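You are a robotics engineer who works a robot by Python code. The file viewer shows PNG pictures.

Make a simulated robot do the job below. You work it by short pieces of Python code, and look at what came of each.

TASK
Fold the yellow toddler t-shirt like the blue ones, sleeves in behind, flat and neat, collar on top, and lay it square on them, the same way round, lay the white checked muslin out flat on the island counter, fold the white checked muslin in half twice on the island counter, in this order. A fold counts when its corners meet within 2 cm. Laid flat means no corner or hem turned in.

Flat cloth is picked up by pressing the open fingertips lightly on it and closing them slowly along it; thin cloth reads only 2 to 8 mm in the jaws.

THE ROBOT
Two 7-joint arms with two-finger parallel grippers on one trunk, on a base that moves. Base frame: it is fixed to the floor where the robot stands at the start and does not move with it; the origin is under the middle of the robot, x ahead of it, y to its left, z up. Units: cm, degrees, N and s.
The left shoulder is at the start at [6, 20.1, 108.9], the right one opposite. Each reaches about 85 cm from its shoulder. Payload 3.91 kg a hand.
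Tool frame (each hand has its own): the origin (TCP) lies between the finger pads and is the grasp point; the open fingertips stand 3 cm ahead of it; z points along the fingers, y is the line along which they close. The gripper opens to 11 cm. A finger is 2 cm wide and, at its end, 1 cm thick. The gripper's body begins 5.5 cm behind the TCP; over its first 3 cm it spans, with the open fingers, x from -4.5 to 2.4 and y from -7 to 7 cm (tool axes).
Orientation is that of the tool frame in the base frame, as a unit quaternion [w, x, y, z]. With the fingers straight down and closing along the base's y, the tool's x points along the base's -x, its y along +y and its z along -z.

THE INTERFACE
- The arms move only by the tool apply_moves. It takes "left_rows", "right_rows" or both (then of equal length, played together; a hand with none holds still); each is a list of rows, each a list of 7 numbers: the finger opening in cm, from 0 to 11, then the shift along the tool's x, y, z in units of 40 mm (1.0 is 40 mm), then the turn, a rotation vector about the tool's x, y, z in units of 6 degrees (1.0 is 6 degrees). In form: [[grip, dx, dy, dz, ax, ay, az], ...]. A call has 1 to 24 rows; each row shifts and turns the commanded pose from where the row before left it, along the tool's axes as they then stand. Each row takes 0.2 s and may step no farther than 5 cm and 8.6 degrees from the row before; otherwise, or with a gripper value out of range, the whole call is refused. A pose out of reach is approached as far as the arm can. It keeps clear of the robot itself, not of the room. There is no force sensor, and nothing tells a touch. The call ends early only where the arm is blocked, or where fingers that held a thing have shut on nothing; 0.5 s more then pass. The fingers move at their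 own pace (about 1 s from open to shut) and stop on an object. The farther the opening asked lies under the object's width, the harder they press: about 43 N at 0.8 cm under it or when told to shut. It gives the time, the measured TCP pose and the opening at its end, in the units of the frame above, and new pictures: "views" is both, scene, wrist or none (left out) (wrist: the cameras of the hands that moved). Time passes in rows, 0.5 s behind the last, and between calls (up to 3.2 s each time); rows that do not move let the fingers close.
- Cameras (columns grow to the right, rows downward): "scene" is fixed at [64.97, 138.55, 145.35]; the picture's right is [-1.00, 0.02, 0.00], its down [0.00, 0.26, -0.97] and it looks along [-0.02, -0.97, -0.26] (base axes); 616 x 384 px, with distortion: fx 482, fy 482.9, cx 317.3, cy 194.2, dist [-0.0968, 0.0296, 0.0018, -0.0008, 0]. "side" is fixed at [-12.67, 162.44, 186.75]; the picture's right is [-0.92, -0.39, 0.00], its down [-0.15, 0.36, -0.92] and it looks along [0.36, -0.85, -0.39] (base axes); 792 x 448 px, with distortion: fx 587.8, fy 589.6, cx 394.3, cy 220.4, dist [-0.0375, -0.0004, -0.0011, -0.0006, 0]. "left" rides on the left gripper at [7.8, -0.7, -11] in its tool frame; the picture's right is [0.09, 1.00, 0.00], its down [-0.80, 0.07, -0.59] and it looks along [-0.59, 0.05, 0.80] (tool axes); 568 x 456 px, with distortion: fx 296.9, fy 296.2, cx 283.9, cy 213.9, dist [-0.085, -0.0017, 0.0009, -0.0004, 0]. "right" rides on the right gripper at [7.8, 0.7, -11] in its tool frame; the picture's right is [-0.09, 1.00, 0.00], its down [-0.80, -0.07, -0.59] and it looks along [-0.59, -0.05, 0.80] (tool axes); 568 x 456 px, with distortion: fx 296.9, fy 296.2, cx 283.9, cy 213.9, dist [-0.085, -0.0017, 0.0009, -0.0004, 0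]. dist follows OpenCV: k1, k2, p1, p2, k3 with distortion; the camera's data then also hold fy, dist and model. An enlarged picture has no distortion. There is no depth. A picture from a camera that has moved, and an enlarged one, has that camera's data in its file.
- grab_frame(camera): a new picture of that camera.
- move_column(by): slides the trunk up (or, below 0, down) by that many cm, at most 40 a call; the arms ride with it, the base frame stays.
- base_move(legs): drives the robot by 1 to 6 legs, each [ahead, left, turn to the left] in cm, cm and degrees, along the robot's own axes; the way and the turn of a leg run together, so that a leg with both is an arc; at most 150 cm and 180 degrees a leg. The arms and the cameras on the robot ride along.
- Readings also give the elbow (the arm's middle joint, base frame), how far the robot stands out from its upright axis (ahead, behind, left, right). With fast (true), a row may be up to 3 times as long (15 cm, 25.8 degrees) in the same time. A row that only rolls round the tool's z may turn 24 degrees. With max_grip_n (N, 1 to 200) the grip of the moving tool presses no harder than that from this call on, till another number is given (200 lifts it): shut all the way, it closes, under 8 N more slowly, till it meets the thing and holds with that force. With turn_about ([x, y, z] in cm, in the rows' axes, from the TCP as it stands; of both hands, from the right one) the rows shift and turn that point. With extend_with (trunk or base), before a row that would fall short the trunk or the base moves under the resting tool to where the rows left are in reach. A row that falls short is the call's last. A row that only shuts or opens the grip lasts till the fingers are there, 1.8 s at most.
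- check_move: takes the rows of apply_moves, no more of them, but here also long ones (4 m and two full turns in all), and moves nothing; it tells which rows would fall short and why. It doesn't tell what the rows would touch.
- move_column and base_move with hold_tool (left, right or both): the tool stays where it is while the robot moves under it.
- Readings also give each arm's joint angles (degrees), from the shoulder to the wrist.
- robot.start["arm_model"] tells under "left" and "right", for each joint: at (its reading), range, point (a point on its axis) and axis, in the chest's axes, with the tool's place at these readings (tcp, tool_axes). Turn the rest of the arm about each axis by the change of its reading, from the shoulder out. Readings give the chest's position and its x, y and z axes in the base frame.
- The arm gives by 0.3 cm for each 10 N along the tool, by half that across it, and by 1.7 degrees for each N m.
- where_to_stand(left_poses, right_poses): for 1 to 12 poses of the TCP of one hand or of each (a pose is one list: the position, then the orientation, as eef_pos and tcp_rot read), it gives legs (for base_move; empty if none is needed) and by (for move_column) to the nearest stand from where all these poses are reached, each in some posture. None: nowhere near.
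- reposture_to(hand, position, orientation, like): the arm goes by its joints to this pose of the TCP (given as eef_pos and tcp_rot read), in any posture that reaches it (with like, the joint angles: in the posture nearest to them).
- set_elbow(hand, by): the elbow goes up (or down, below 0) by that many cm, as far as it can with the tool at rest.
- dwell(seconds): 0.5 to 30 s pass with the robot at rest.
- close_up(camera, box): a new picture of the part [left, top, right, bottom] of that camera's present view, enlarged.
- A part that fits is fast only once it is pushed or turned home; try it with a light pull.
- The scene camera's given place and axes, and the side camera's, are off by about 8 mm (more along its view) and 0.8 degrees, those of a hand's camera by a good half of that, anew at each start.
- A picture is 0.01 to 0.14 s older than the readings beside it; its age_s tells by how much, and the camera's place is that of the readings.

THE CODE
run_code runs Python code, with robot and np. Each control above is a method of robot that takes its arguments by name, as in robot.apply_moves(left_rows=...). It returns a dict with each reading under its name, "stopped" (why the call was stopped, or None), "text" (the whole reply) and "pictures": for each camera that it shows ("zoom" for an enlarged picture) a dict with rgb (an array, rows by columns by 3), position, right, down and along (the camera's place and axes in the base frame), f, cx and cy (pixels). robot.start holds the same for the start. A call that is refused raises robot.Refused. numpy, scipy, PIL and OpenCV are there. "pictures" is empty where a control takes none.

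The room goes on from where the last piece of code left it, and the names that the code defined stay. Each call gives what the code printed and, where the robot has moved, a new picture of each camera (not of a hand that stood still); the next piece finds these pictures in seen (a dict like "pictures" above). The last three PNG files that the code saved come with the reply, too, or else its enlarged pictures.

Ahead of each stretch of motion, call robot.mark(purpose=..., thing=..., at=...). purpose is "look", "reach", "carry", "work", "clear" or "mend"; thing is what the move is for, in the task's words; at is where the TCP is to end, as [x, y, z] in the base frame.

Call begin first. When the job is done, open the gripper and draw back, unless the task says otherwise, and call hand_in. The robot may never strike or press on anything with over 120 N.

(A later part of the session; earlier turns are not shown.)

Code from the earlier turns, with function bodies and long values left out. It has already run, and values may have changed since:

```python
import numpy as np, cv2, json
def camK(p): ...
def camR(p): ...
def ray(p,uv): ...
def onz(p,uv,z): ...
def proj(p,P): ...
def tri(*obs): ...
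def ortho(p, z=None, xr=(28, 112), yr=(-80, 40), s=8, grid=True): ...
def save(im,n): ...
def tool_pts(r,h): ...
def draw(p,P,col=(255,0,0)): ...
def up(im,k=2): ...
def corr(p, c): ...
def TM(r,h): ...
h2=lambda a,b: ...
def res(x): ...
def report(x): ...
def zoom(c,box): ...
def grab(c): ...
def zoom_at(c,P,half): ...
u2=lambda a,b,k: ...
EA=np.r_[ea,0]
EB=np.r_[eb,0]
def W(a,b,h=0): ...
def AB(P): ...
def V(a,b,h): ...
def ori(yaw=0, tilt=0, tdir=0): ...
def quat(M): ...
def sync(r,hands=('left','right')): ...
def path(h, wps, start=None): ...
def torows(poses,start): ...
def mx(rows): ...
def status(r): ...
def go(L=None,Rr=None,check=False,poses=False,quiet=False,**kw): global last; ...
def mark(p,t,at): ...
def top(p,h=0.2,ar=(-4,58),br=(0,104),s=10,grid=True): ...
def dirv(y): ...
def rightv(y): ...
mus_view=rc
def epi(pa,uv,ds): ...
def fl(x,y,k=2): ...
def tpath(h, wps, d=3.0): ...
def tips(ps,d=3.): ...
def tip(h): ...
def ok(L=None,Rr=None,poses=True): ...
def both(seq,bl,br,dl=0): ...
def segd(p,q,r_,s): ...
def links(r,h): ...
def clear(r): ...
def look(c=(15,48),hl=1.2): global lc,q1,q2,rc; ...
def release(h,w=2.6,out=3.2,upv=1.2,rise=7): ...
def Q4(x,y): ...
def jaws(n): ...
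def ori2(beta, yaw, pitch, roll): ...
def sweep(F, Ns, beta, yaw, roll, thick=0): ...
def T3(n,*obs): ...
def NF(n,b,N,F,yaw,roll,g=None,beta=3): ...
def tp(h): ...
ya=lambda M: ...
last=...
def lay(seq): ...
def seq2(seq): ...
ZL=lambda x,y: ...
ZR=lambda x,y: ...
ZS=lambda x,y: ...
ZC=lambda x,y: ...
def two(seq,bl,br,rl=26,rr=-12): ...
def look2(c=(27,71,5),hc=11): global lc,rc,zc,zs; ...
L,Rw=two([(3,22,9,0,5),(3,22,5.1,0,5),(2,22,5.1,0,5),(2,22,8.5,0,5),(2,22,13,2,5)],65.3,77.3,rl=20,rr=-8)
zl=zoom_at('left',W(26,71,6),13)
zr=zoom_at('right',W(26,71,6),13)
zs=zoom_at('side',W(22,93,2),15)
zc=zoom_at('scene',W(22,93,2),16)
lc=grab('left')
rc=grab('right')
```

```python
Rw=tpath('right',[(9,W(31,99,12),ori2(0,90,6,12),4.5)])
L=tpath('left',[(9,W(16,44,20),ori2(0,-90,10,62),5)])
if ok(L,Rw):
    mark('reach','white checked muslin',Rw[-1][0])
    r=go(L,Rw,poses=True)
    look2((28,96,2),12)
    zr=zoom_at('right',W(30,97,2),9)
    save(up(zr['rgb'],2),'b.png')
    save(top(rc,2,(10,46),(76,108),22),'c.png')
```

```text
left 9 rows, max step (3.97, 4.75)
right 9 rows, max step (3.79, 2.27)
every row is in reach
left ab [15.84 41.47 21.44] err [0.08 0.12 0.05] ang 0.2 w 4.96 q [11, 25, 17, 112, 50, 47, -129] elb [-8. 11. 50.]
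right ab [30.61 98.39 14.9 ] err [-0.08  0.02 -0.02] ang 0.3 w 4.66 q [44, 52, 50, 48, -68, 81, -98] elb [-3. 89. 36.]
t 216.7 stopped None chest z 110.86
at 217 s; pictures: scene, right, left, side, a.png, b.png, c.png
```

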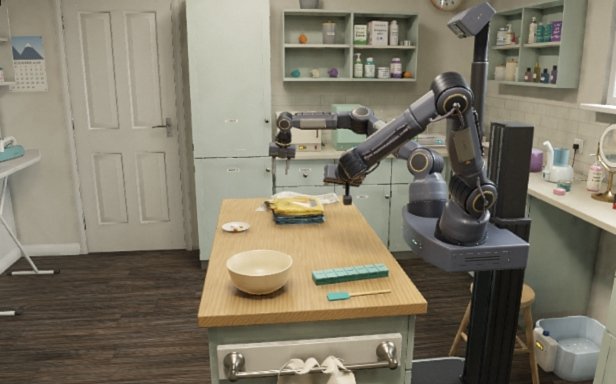

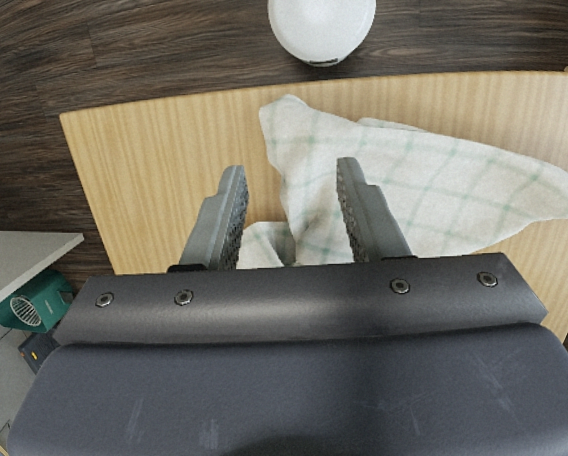

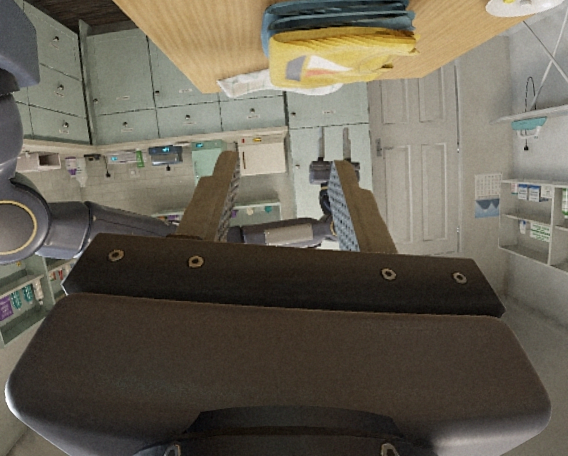

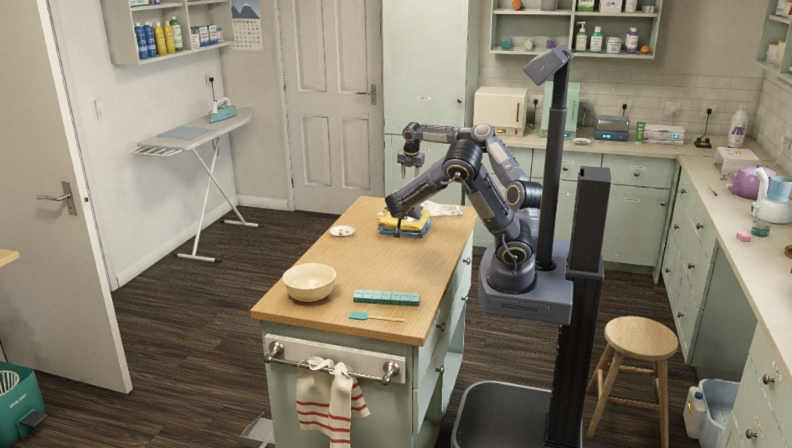

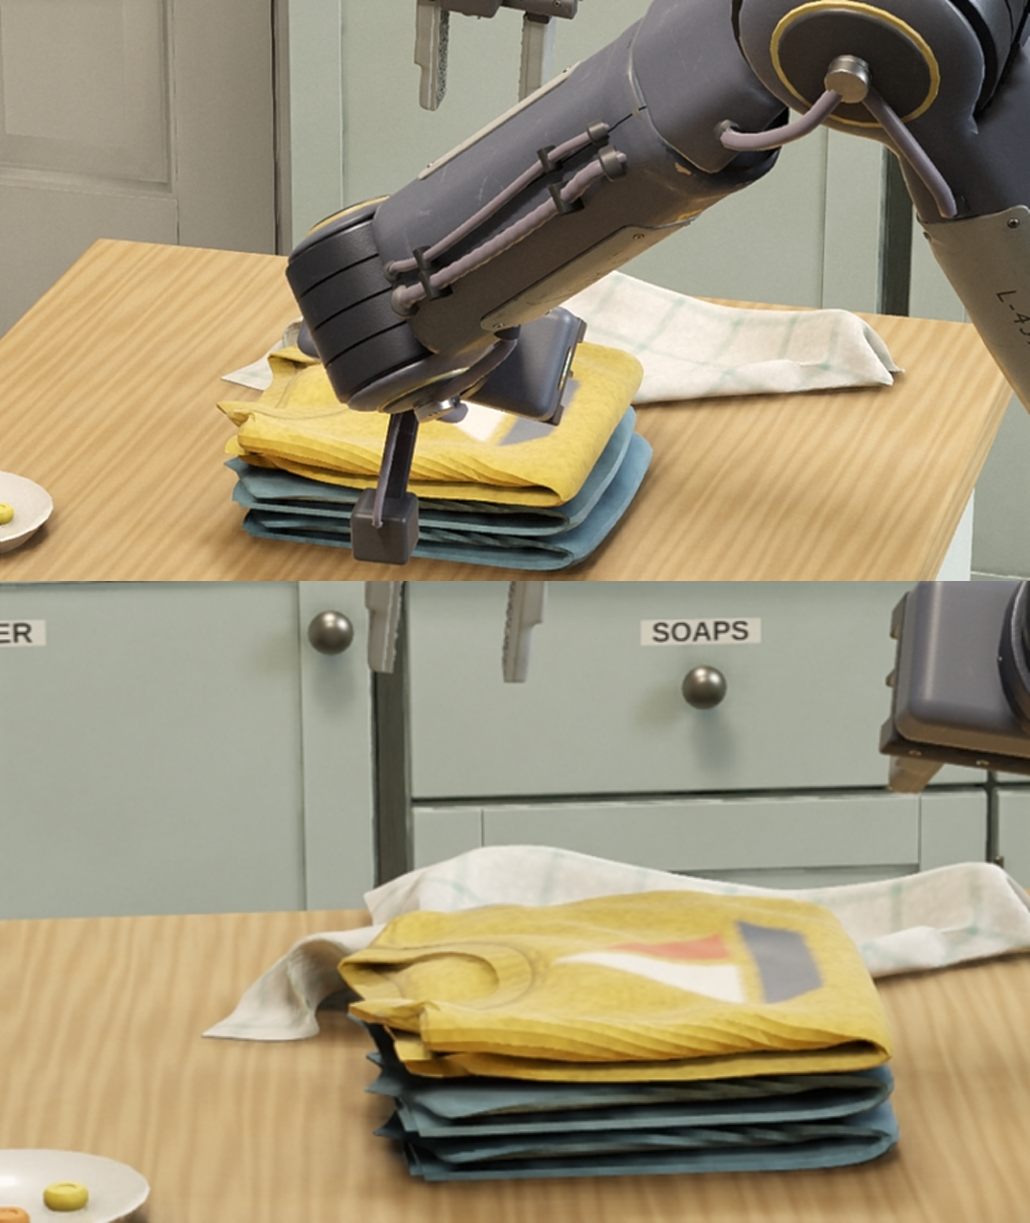

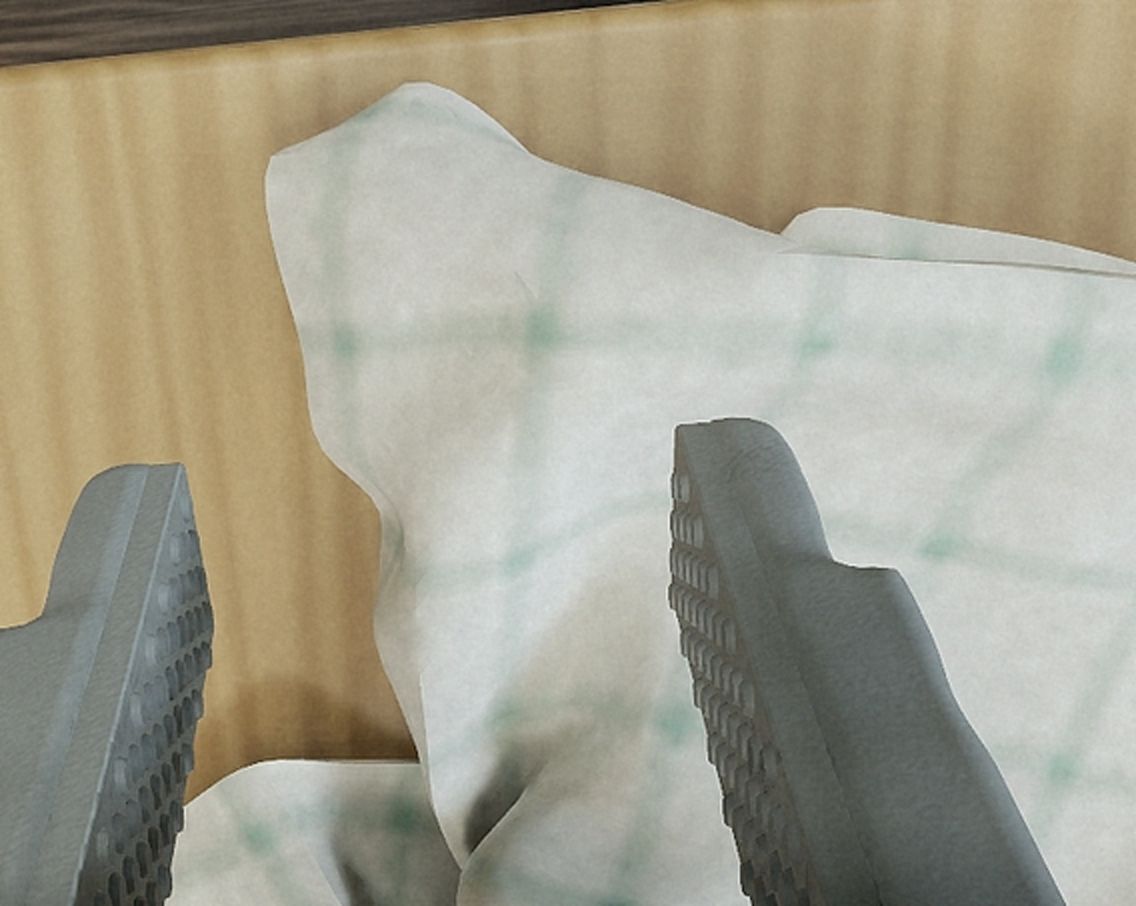

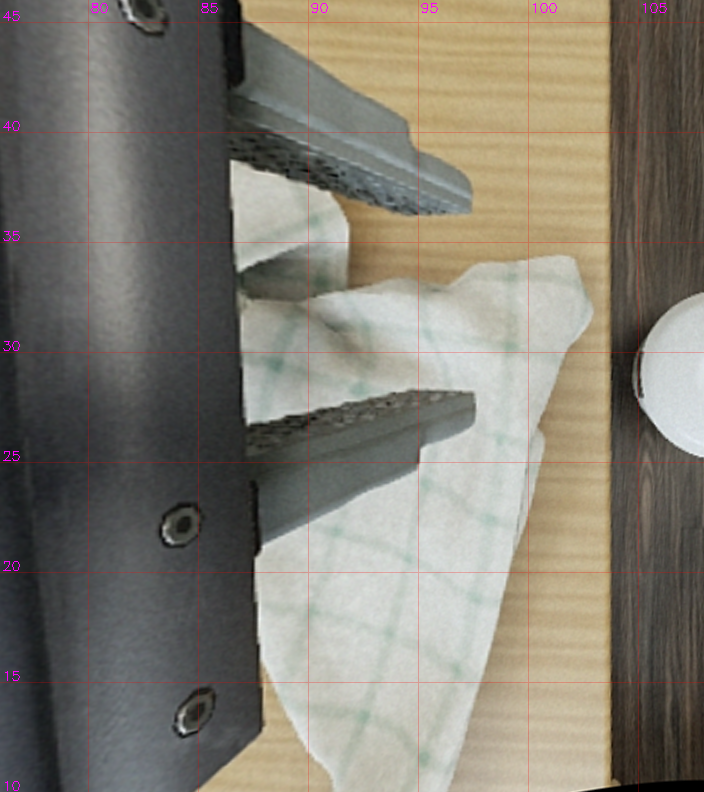

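```python
def enh(im):
    g=im.astype(np.float32);m=g.mean(2,keepdims=True);return np.clip((m-150)*1.6+150+(g-m)*2.2,0,255).astype(np.uint8)
A=top(mus_view,3,(22,40),(90,106),40);B=top(rc,3,(22,40),(90,106),40)
save(enh(np.hstack([A,B])),'c.png')
zc=zoom_at('scene',W(31,100,3),7);save(up(zc['rgb'],1.6),'a.png')
zr2=zoom_at('right',W(32,100.5,2.5),4.5);save(enh(up(zr2['rgb'],1.8)),'b.png')
```

```text
at 217 s; pictures: c.png, a.png, b.png
```

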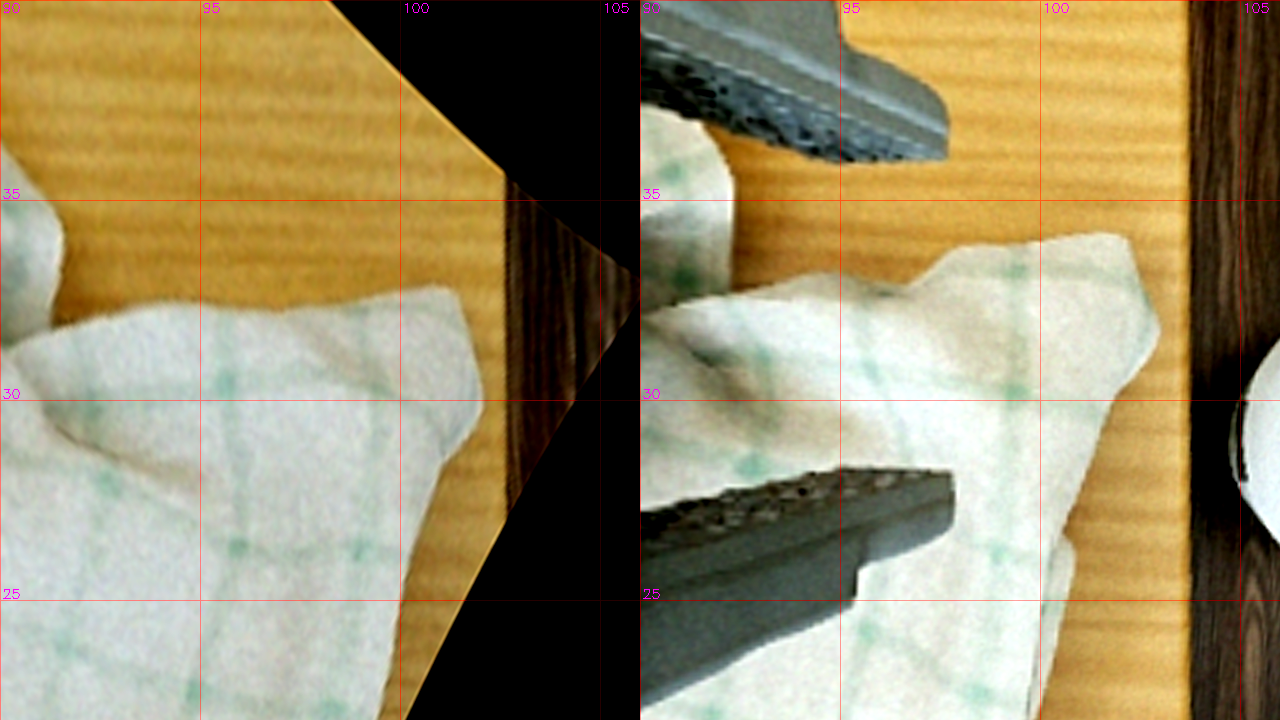

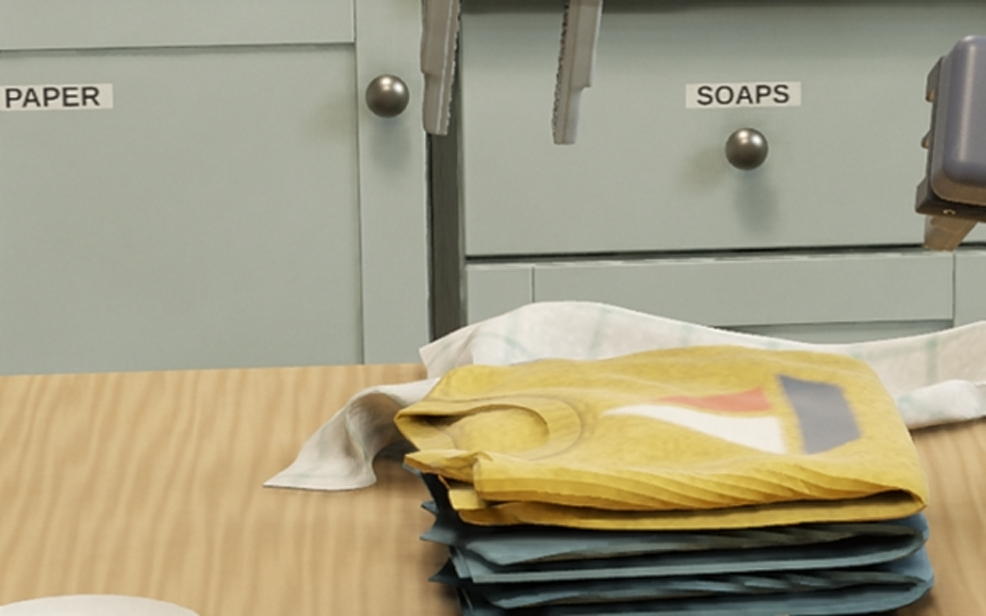

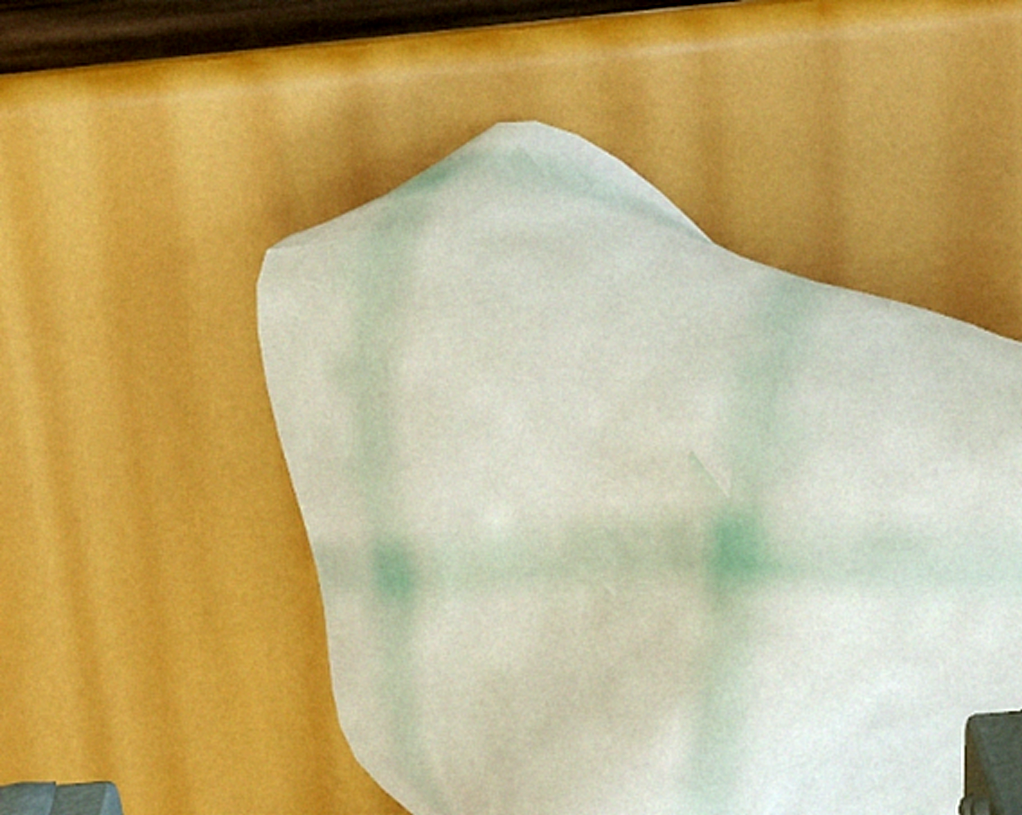

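```python
Mq=ori2(0,90,-2,10)
Rw=tpath('right',[(3,W(33.1,100.5,4.5),Mq,4.6),(3,W(33.1,100.5,0.33),Mq,4.6)])
if ok(None,Rw):
    mark('reach','white checked muslin',Rw[-1][0])
    r=go(None,Rw,poses=True)
    zr2=zoom_at('right',W(32.5,100.5,1),5.5);save(up(zr2['rgb'],1.8),'b.png')
    zc=zoom_at('scene',W(31,100,3),7);save(up(zc['rgb'],1.6),'a.png')
```

```text
right 6 rows, max step (3.49, 2.75)
every row is in reach
left ab [15.85 41.42 21.39] err [0.1  0.07 0.  ] ang 0.2 w 4.96 q [11, 25, 17, 112, 50, 47, -129] elb [-8. 11. 50.]
right ab [ 33.11 100.     3.45] err [-0.09  0.02  0.17] ang 0.3 w 4.66 q [35, 71, 43, 22, -69, 84, -109] elb [ 4. 86. 26.]
t 218.2 stopped None chest z 110.87
at 218 s; pictures: scene, right, side, b.png, a.png
```

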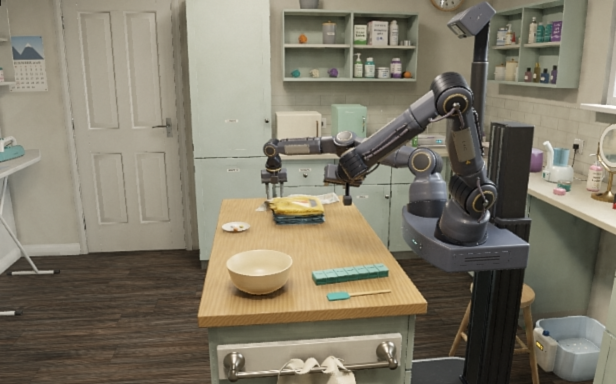

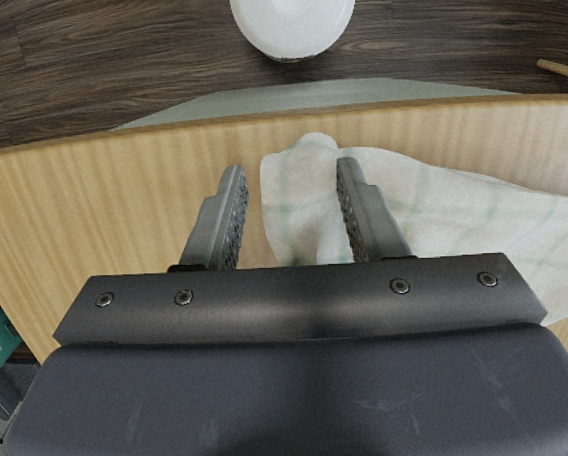

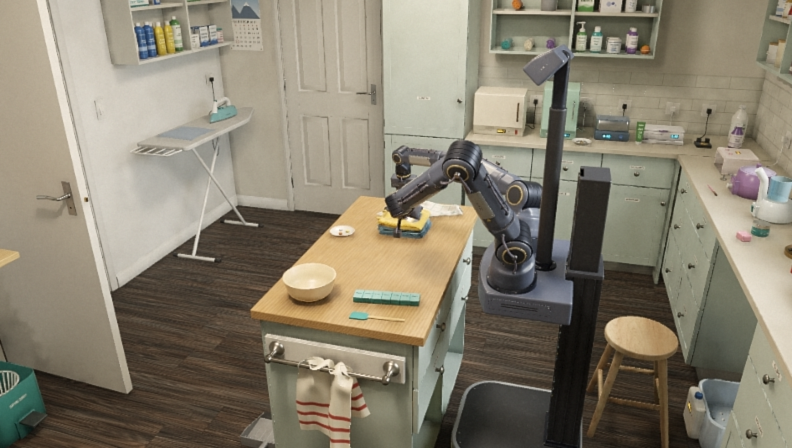

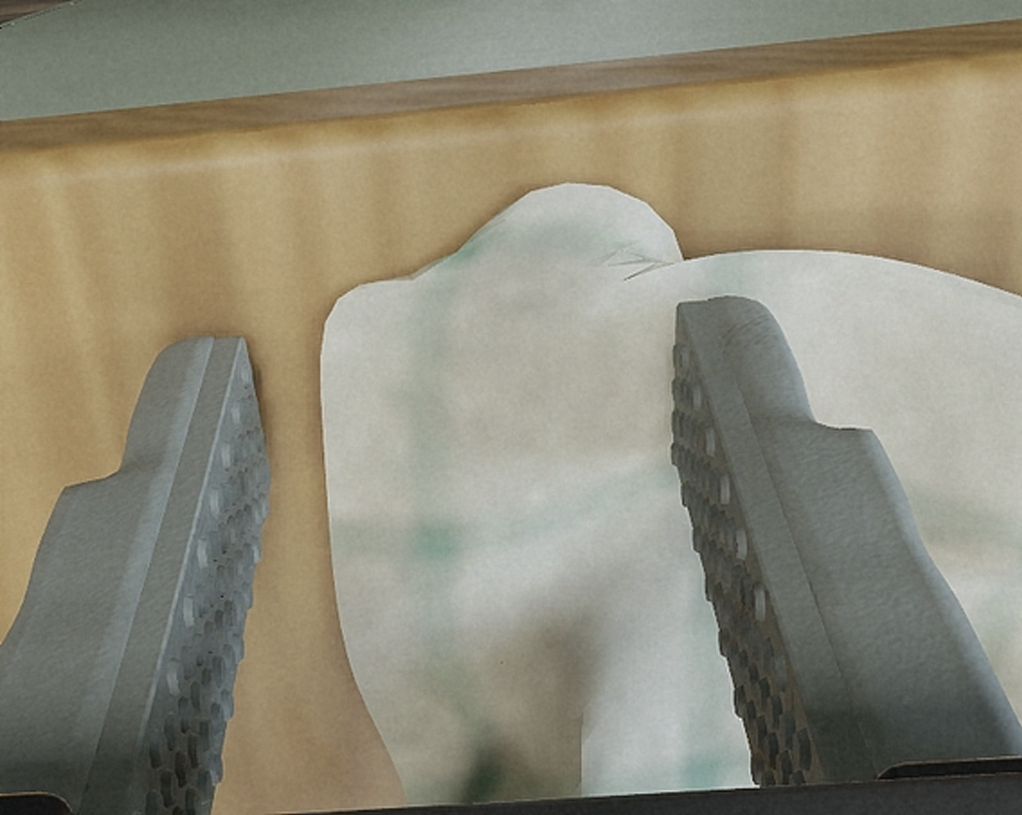

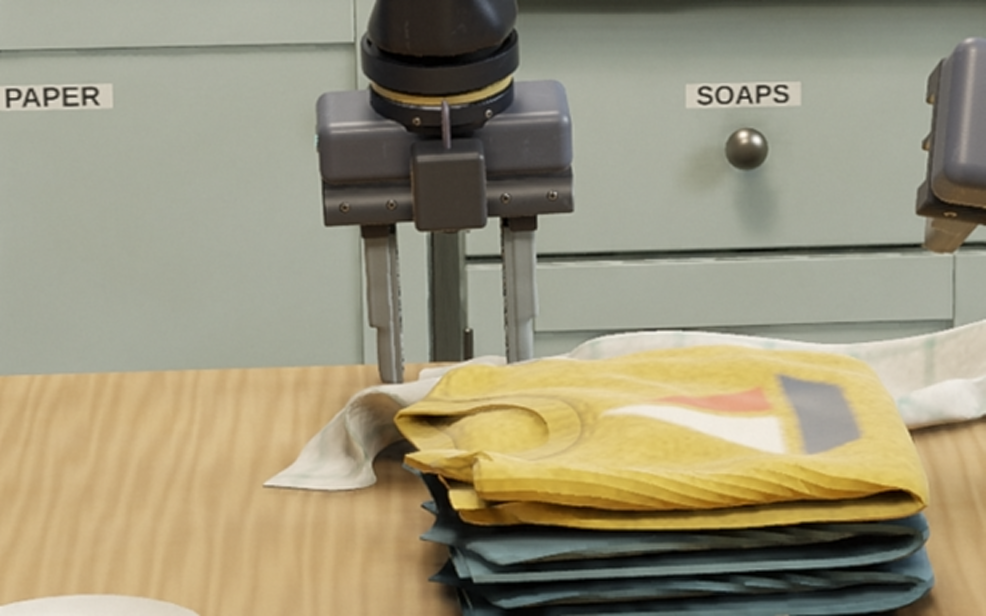

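```python
SMOOTH=False
Rw=tpath('right',[(9,W(33.1-2.2,100.5,0.36),None,0),(2,None,None,0)])
SMOOTH=True
print([round(p[2],1) for p in Rw])
mark('reach','white checked muslin',Rw[-1][0])
r=go(None,Rw,poses=True)
zr2=zoom_at('right',W(31,100.5,1.5),5.5);save(up(zr2['rgb'],1.8),'b.png')
zc=zoom_at('scene',W(31,100,3),7);save(up(zc['rgb'],1.6),'a.png')
```

```text
[4.1, 3.6, 3.1, 2.6, 2.0, 1.5, 1.0, 0.5, 0.0, 0.0, 0.0]
left ab [15.87 41.41 21.37] err [ 0.11  0.06 -0.02] ang 0.2 w 4.96 q [11, 25, 17, 112, 50, 47, -129] elb [-8. 11. 50.]
right ab [31.03 99.99  3.51] err [0.03 0.01 0.2 ] ang 0.2 w 0.24 q [41, 66, 46, 35, -71, 82, -104] elb [ 2. 88. 28.]
t 220.6 stopped None chest z 110.93
at 221 s; pictures: scene, right, side, b.png, a.png
```

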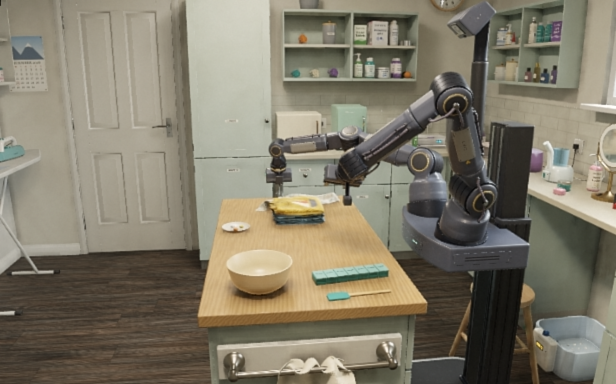

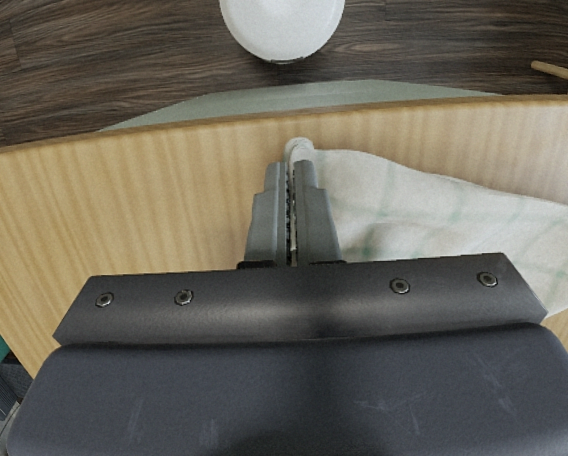

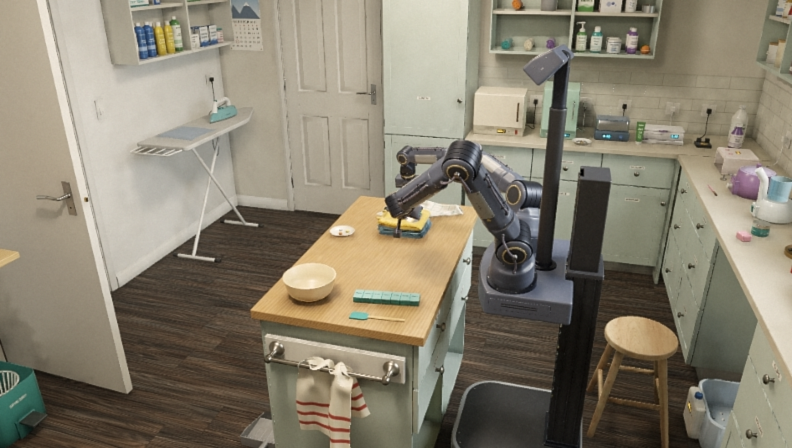

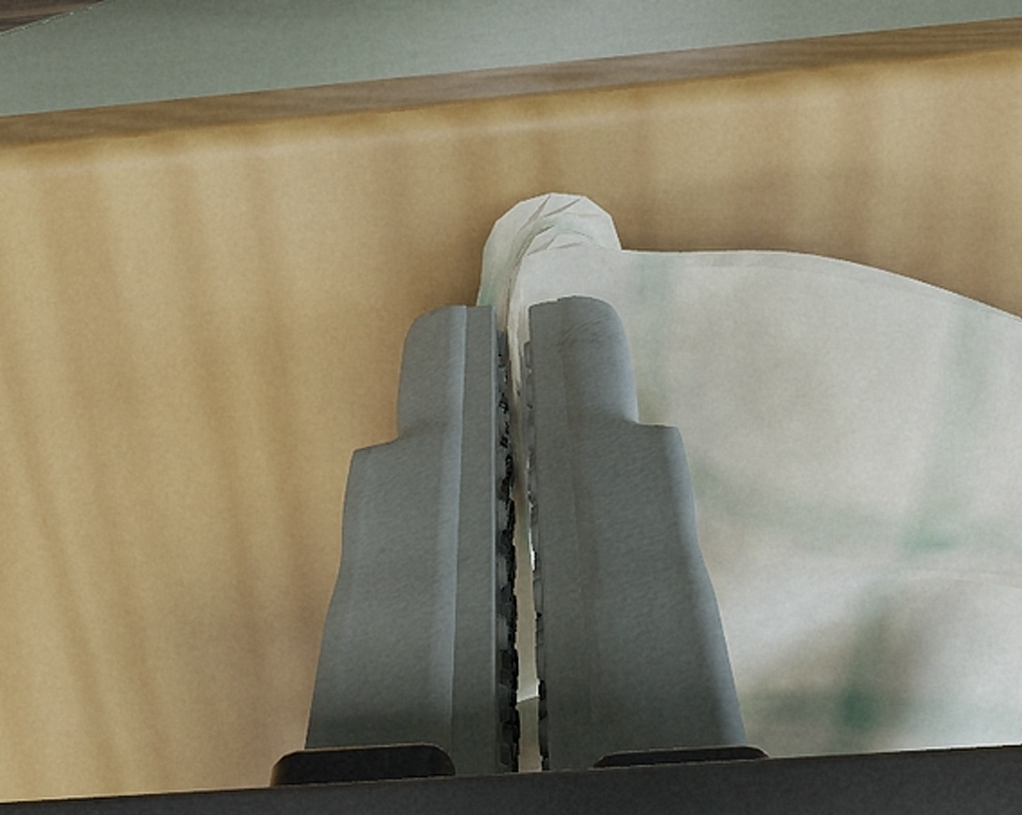

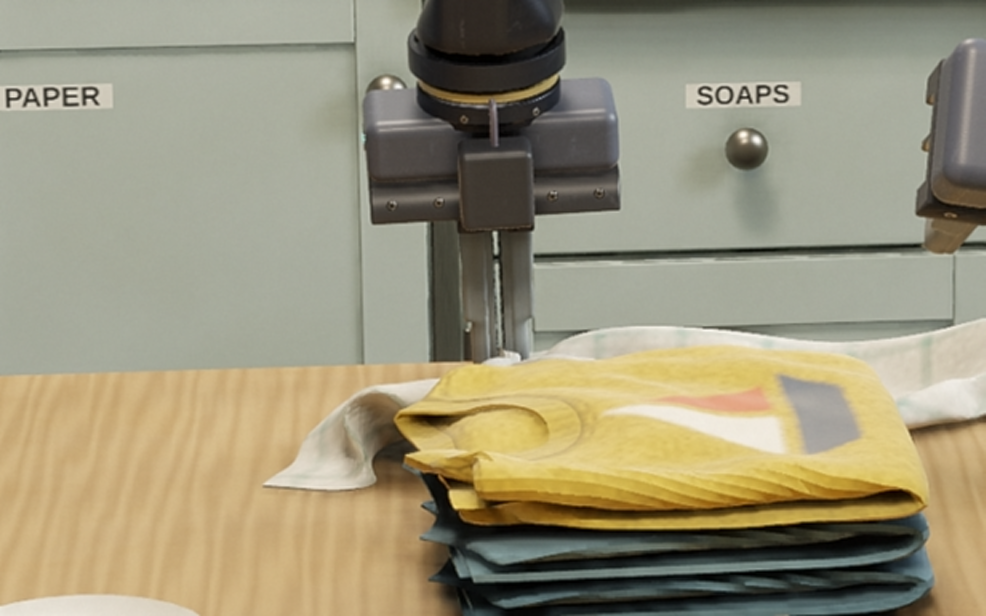

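```python
Rw=tpath('right',[(4,W(28.5,99,13),ori2(0,90,8,8),0),(6,W(22,96,36),ori2(0,90,32,3),0),(4,W(18,91,48),ori2(0,90,48,0),0)])
if ok(None,Rw):
    mark('carry','white checked muslin',Rw[-1][0])
    r=go(None,Rw,poses=True)
    zs=zoom_at('side',W(18,91,27),28);zc=zoom_at('scene',W(18,91,27),28);lc=grab('left');rc=grab('right')
    save(np.vstack([up(zs['rgb'],1.3),cv2.resize(zc['rgb'],(1030,642))]),'a.png')
    zr2=zoom_at('right',tp('right') if False else W(18,91,48),5);save(up(zr2['rgb'],1.6),'b.png')
```

```text
right 14 rows, max step (4.38, 4.08)
every row is in reach
left ab [15.86 41.43 21.38] err [ 0.11  0.08 -0.01] ang 0.2 w 4.96 q [11, 25, 17, 111, 50, 47, -129] elb [-8. 11. 50.]
right ab [15.66 90.98 49.95] err [-0.11 -0.02 -0.06] ang 0.3 w 0.2 q [116, 19, 122, 68, -31, 72, -102] elb [-26.  85.  49.]
t 224.5 stopped None chest z 110.91
at 227 s; pictures: scene, right, side, a.png, b.png
```

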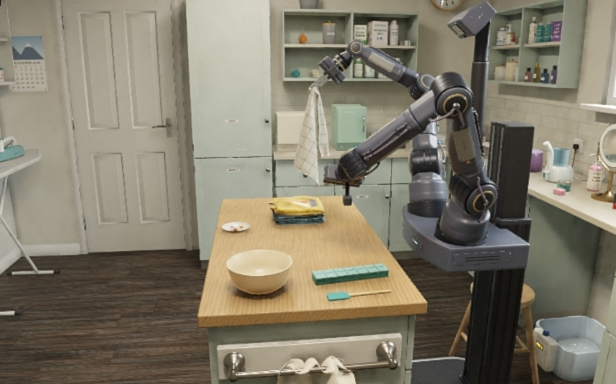

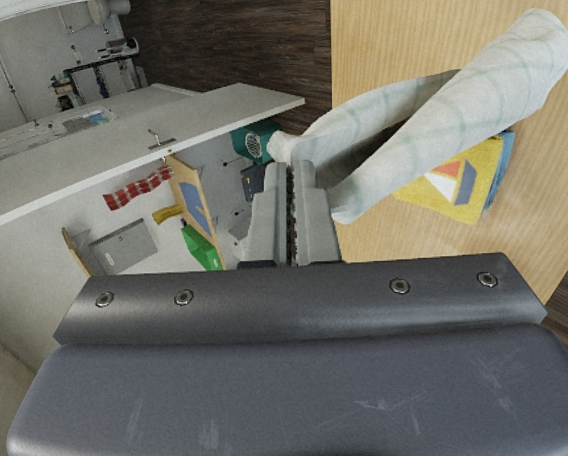

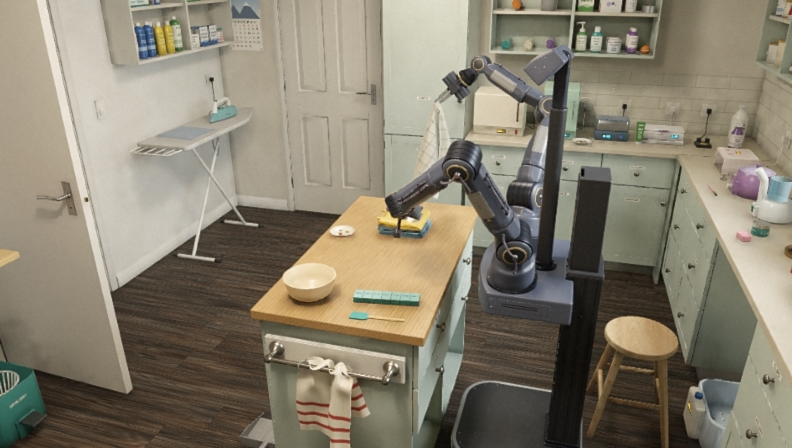

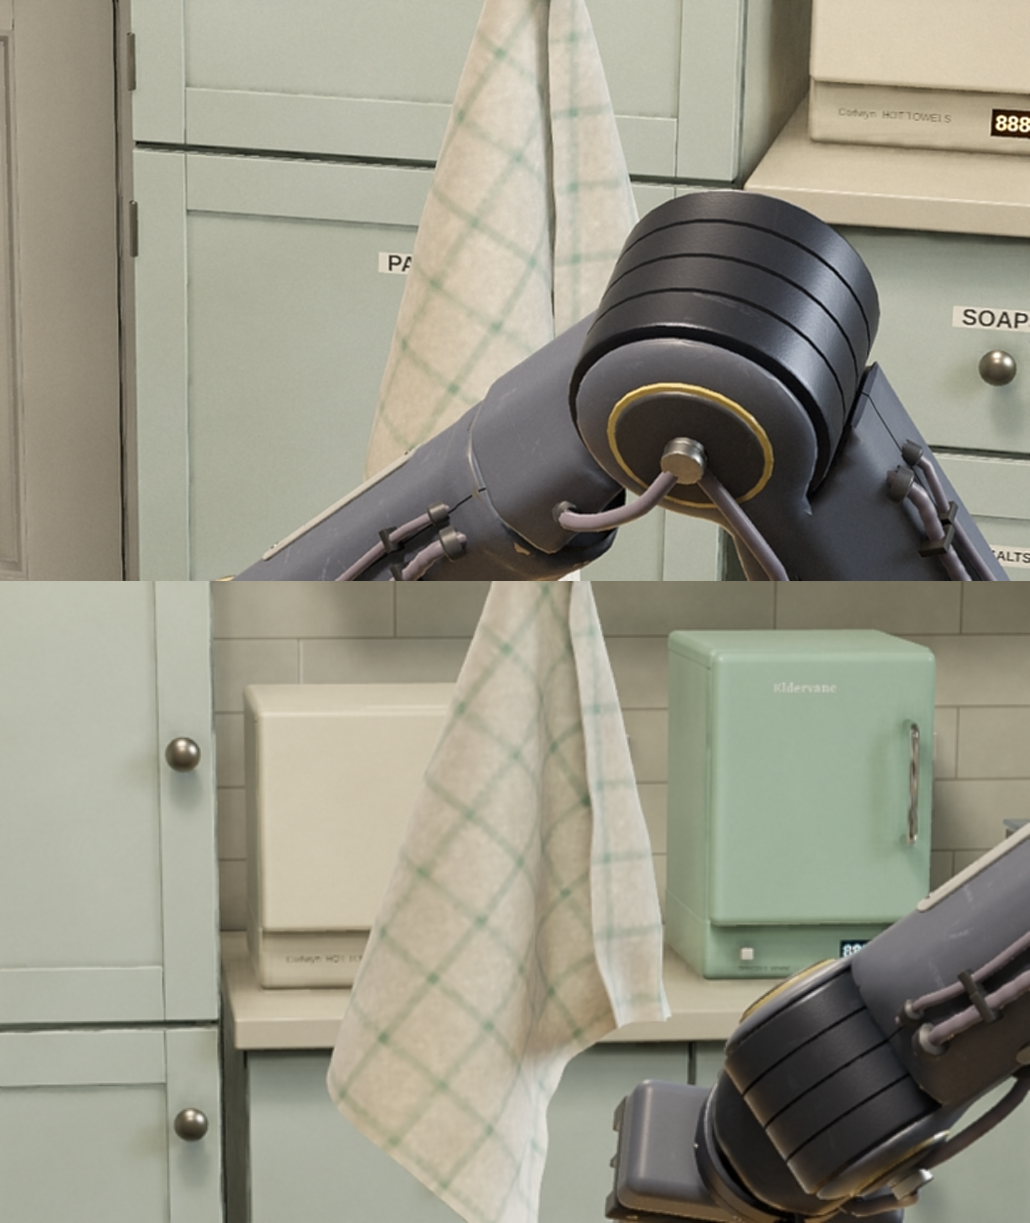

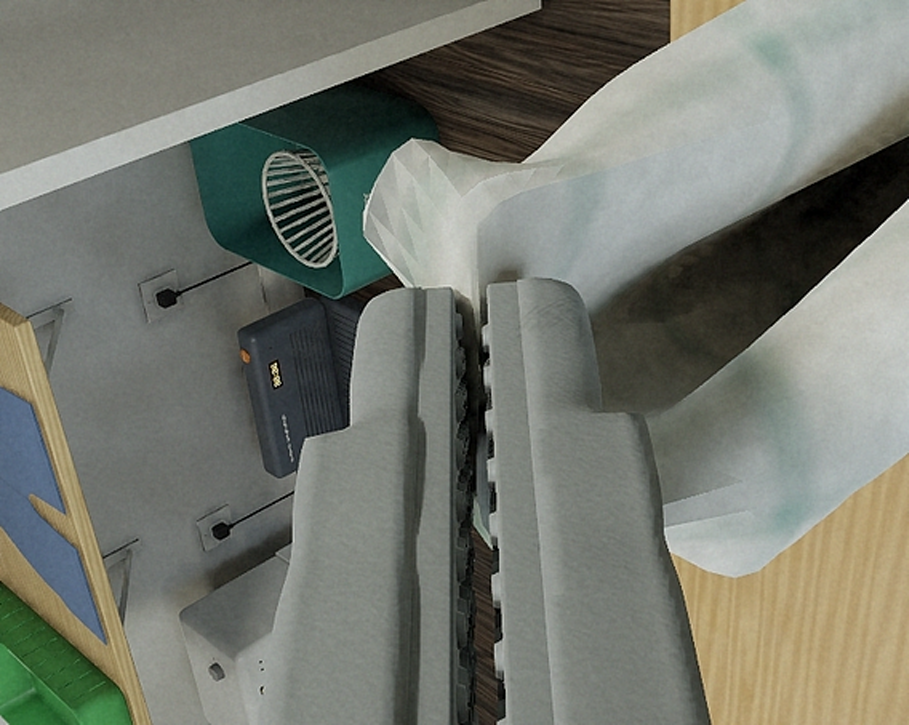

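```python
zc=zoom_at('scene',W(18,91,28),36);zl=zoom_at('left',W(17,90,28),26)
def flipv(z,k): return up(z['rgb'][::-1,::-1].copy(),k)
save(np.hstack([up(zc['rgb'][:,130:490],2.3)[:880],cv2.resize(flipv(zl,1.94),(1102,880))[:880]]),'a.png')
print(zl['rgb'].shape,zc['rgb'].shape)
zr=zoom_at('right',W(16,91,25),16);save(up(zr['rgb'],1.6),'b.png')
```

```text
(453, 568, 3) (385, 616, 3)
at 231 s; pictures: a.png, b.png
```

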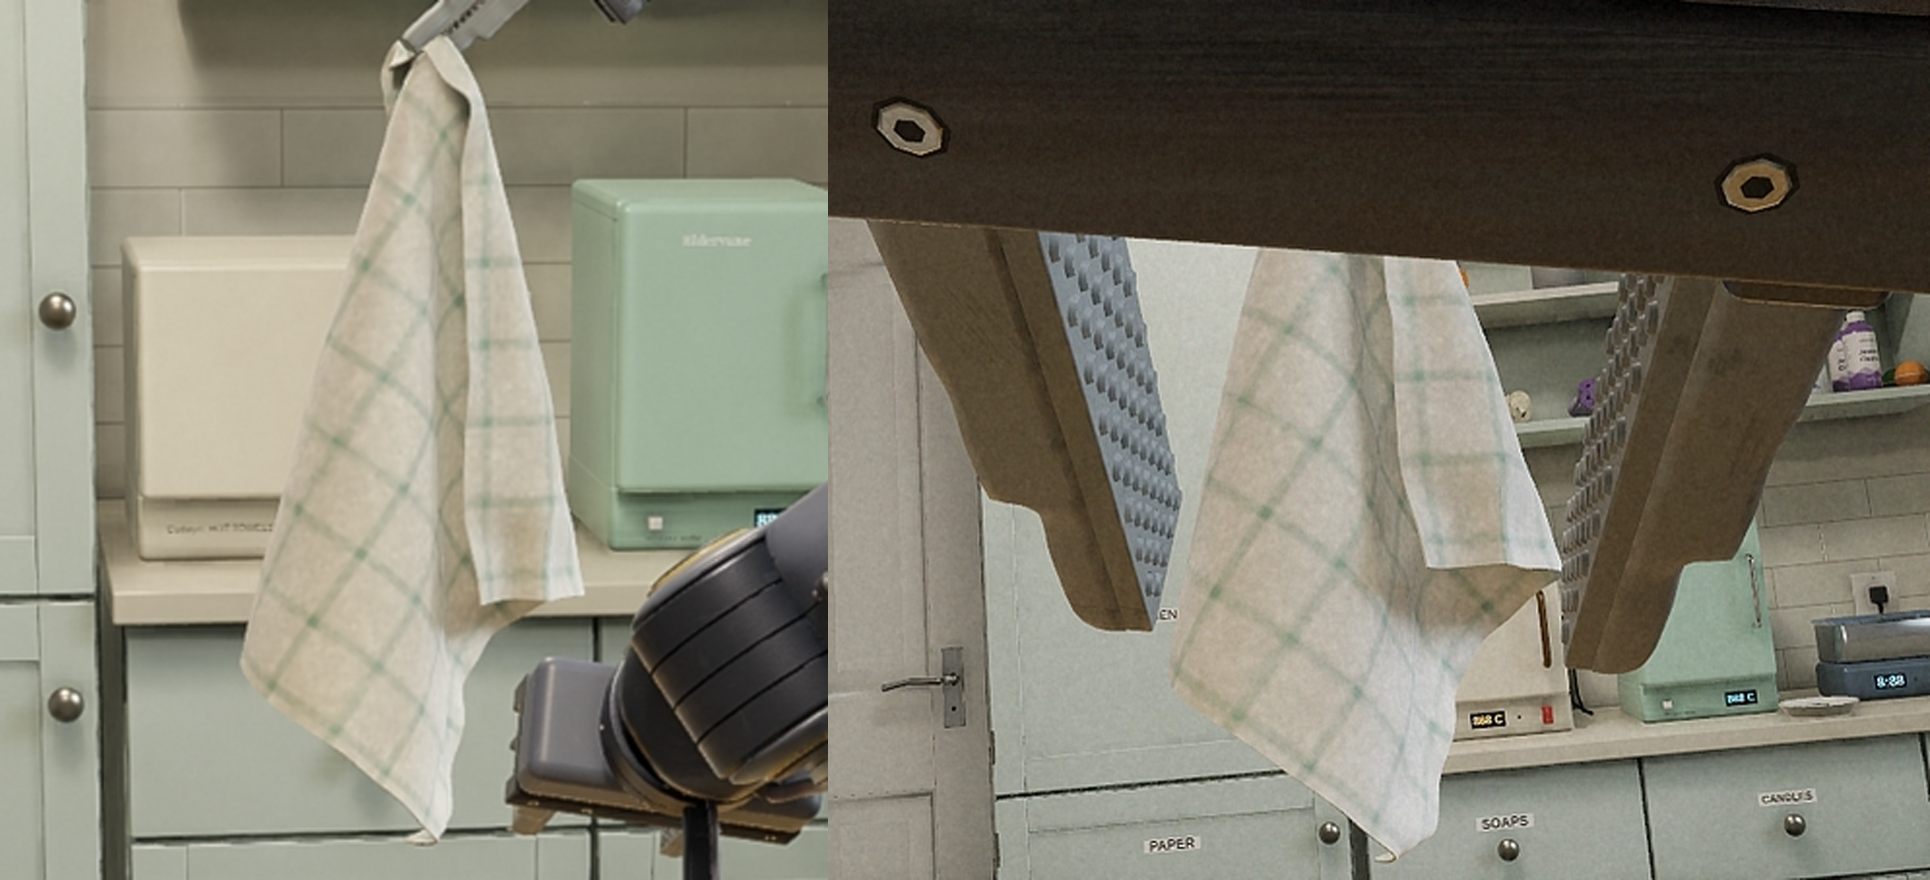

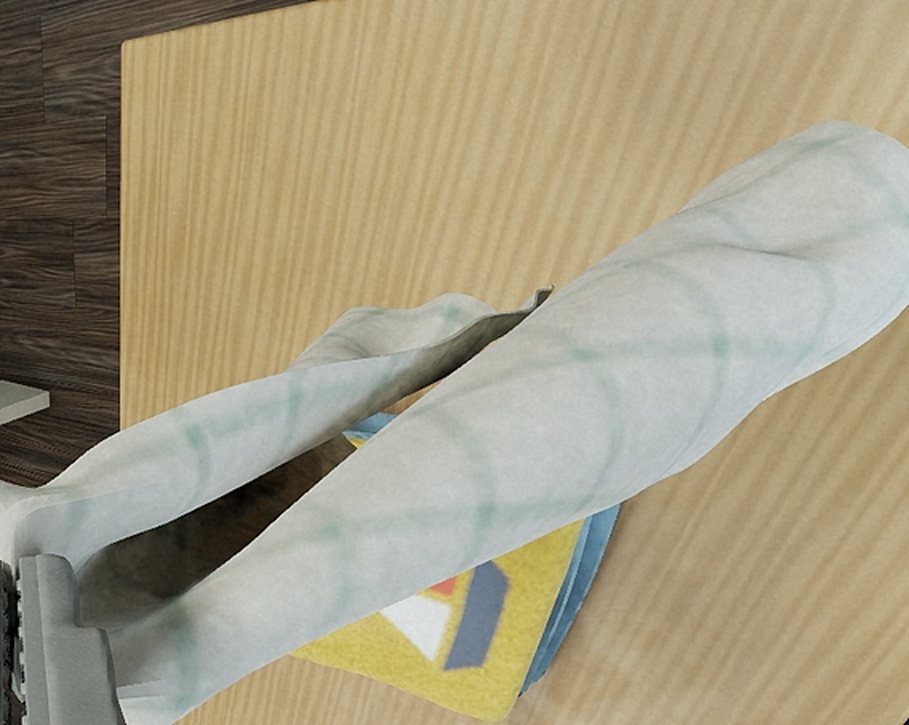

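```python
ZC=lambda x,y:(zc,(130+(x+.5)/2.3-.5,(y+.5)/2.3-.5))
def ZLf(x,y):
    u=(x-828+.5)*568/1102-.5;v=(y+.5)*453/880-.5;return (zl,(567-u,452-v))
ZR=lambda x,y:(zr,u2(x,y,1.6))
T3('R',ZC(482,603),ZLf(1428,568));T3('R3',ZC(482,603),ZLf(1428,568),ZR(764,400))
T3('bend',ZC(583,595),ZLf(1560,570))
T3('cross',ZC(548,498),ZLf(1498,458))
T3('hem',ZC(467,497),ZLf(1402,462))
T3('S',ZC(430,843),ZLf(1390,860))
T3('far bend',ZC(242,668),ZLf(1171,675))
print(last['right joints allow a turn about the tool\'s z of'])
print(robot.start['arm_model']['left'])
```

```text
R [15.13 86.04 21.1 ] [0.02, 0.02]
R3 [13.32 89.41 20.72] [1.39, 1.83, 3.13]
bend [ 8.9  91.33 20.47] [0.22, 0.22]
cross [11.35 88.66 25.98] [0.08, 0.08]
hem [15.77 87.75 26.19] [0.06, 0.06]
S [17.96 84.58  9.03] [0.0, 0.0]
far bend [27.28 87.75 17.54] [0.15, 0.15]
[280.0, -80.0]
{'at': [-35.14, 10.34, -1.24, 92.71, -16.45, 88.38, 35.99], 'range': [[-129.0, 129.0], [-84.0, 118.0], [-147.0, 147.0], [2.0, 152.0], [-164.0, 164.0], [-115.0, 115.0], [-172.0, 172.0]], 'point': [[5.89, 14.65, -15.09], [5.87, 20.17, 0.02], [7.34, 22.61, 9.75], [10.79, 28.3, 32.46], [18.87, 22.44, 32.21], [36.03, 9.97, 31.68], [36.06, 9.98, 24.68]], 'axis': [[-0.0011, 0.3432, 0.9393], [0.5759, 0.7681, -0.2799], [-0.1457, -0.2405, -0.9597], [0.5584, 0.7807, -0.2805], [-0.8089, 0.5874, 0.0249], [0.5877, 0.8091, 0.0027], [-0.0043, -0.0002, 1.0]], 'slides': [False, False, False, False, False, False, False], 'tcp': [36.12, 9.98, 11.18], 'tool_axes': [[-1.0, 0.0001, -0.0043], [0.0001, 1.0, 0.0002], [0.0043, 0.0002, -1.0]]}
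at 231 s; pictures: none, as the robot has not moved
```

```python
Rw=tpath('right',[(5,W(17,78,50),ori2(22,90,50,0),0),(7,W(17,61,49),ori2(50,90,50,0),0)])
L=tpath('left',[(12,W(10.5,49,24.5),ori2(-5,-90,0,80),3.8)])
if ok(L,Rw):
    mark('carry','white checked muslin',Rw[-1][0])
    r=go(L,Rw,poses=True);print(clear(r))
    r=robot.dwell(seconds=1.0)
    zc=zoom_at('scene',W(15,60,28),30);zs=zoom_at('side',W(15,60,28),30);lc=grab('left');rc=grab('right')
    save(np.vstack([up(zs['rgb'],1.3),cv2.resize(zc['rgb'],(1030,642))]),'a.png')
    zl=zoom_at('left',W(13,60,23),10);zr=zoom_at('right',W(13,60,23),14)
    save(np.hstack([flipv(zl,1.3),up(zr['rgb'],1.3)]),'b.png')
```

```text
left 12 rows, max step (1.0, 1.79)
right 12 rows, max step (3.3, 4.42)
every row is in reach
left ab [10.81 46.07 25.07] err [0.06 0.01 0.05] ang 0.6 w 3.94 q [14, 28, 25, 116, 64, 57, -132] elb [-6. 10. 49.]
right ab [15.47 62.7  50.84] err [-0.05 -0.06 -0.09] ang 0.5 w 0.2 q [85, 15, 117, 77, -11, 73, -118] elb [-21.  84.  50.]
t 234.0 stopped None chest z 110.84
(np.float64(38.0), (np.int64(2), np.int64(2)))
at 238 s; pictures: scene, right, left, side, a.png, b.png
```

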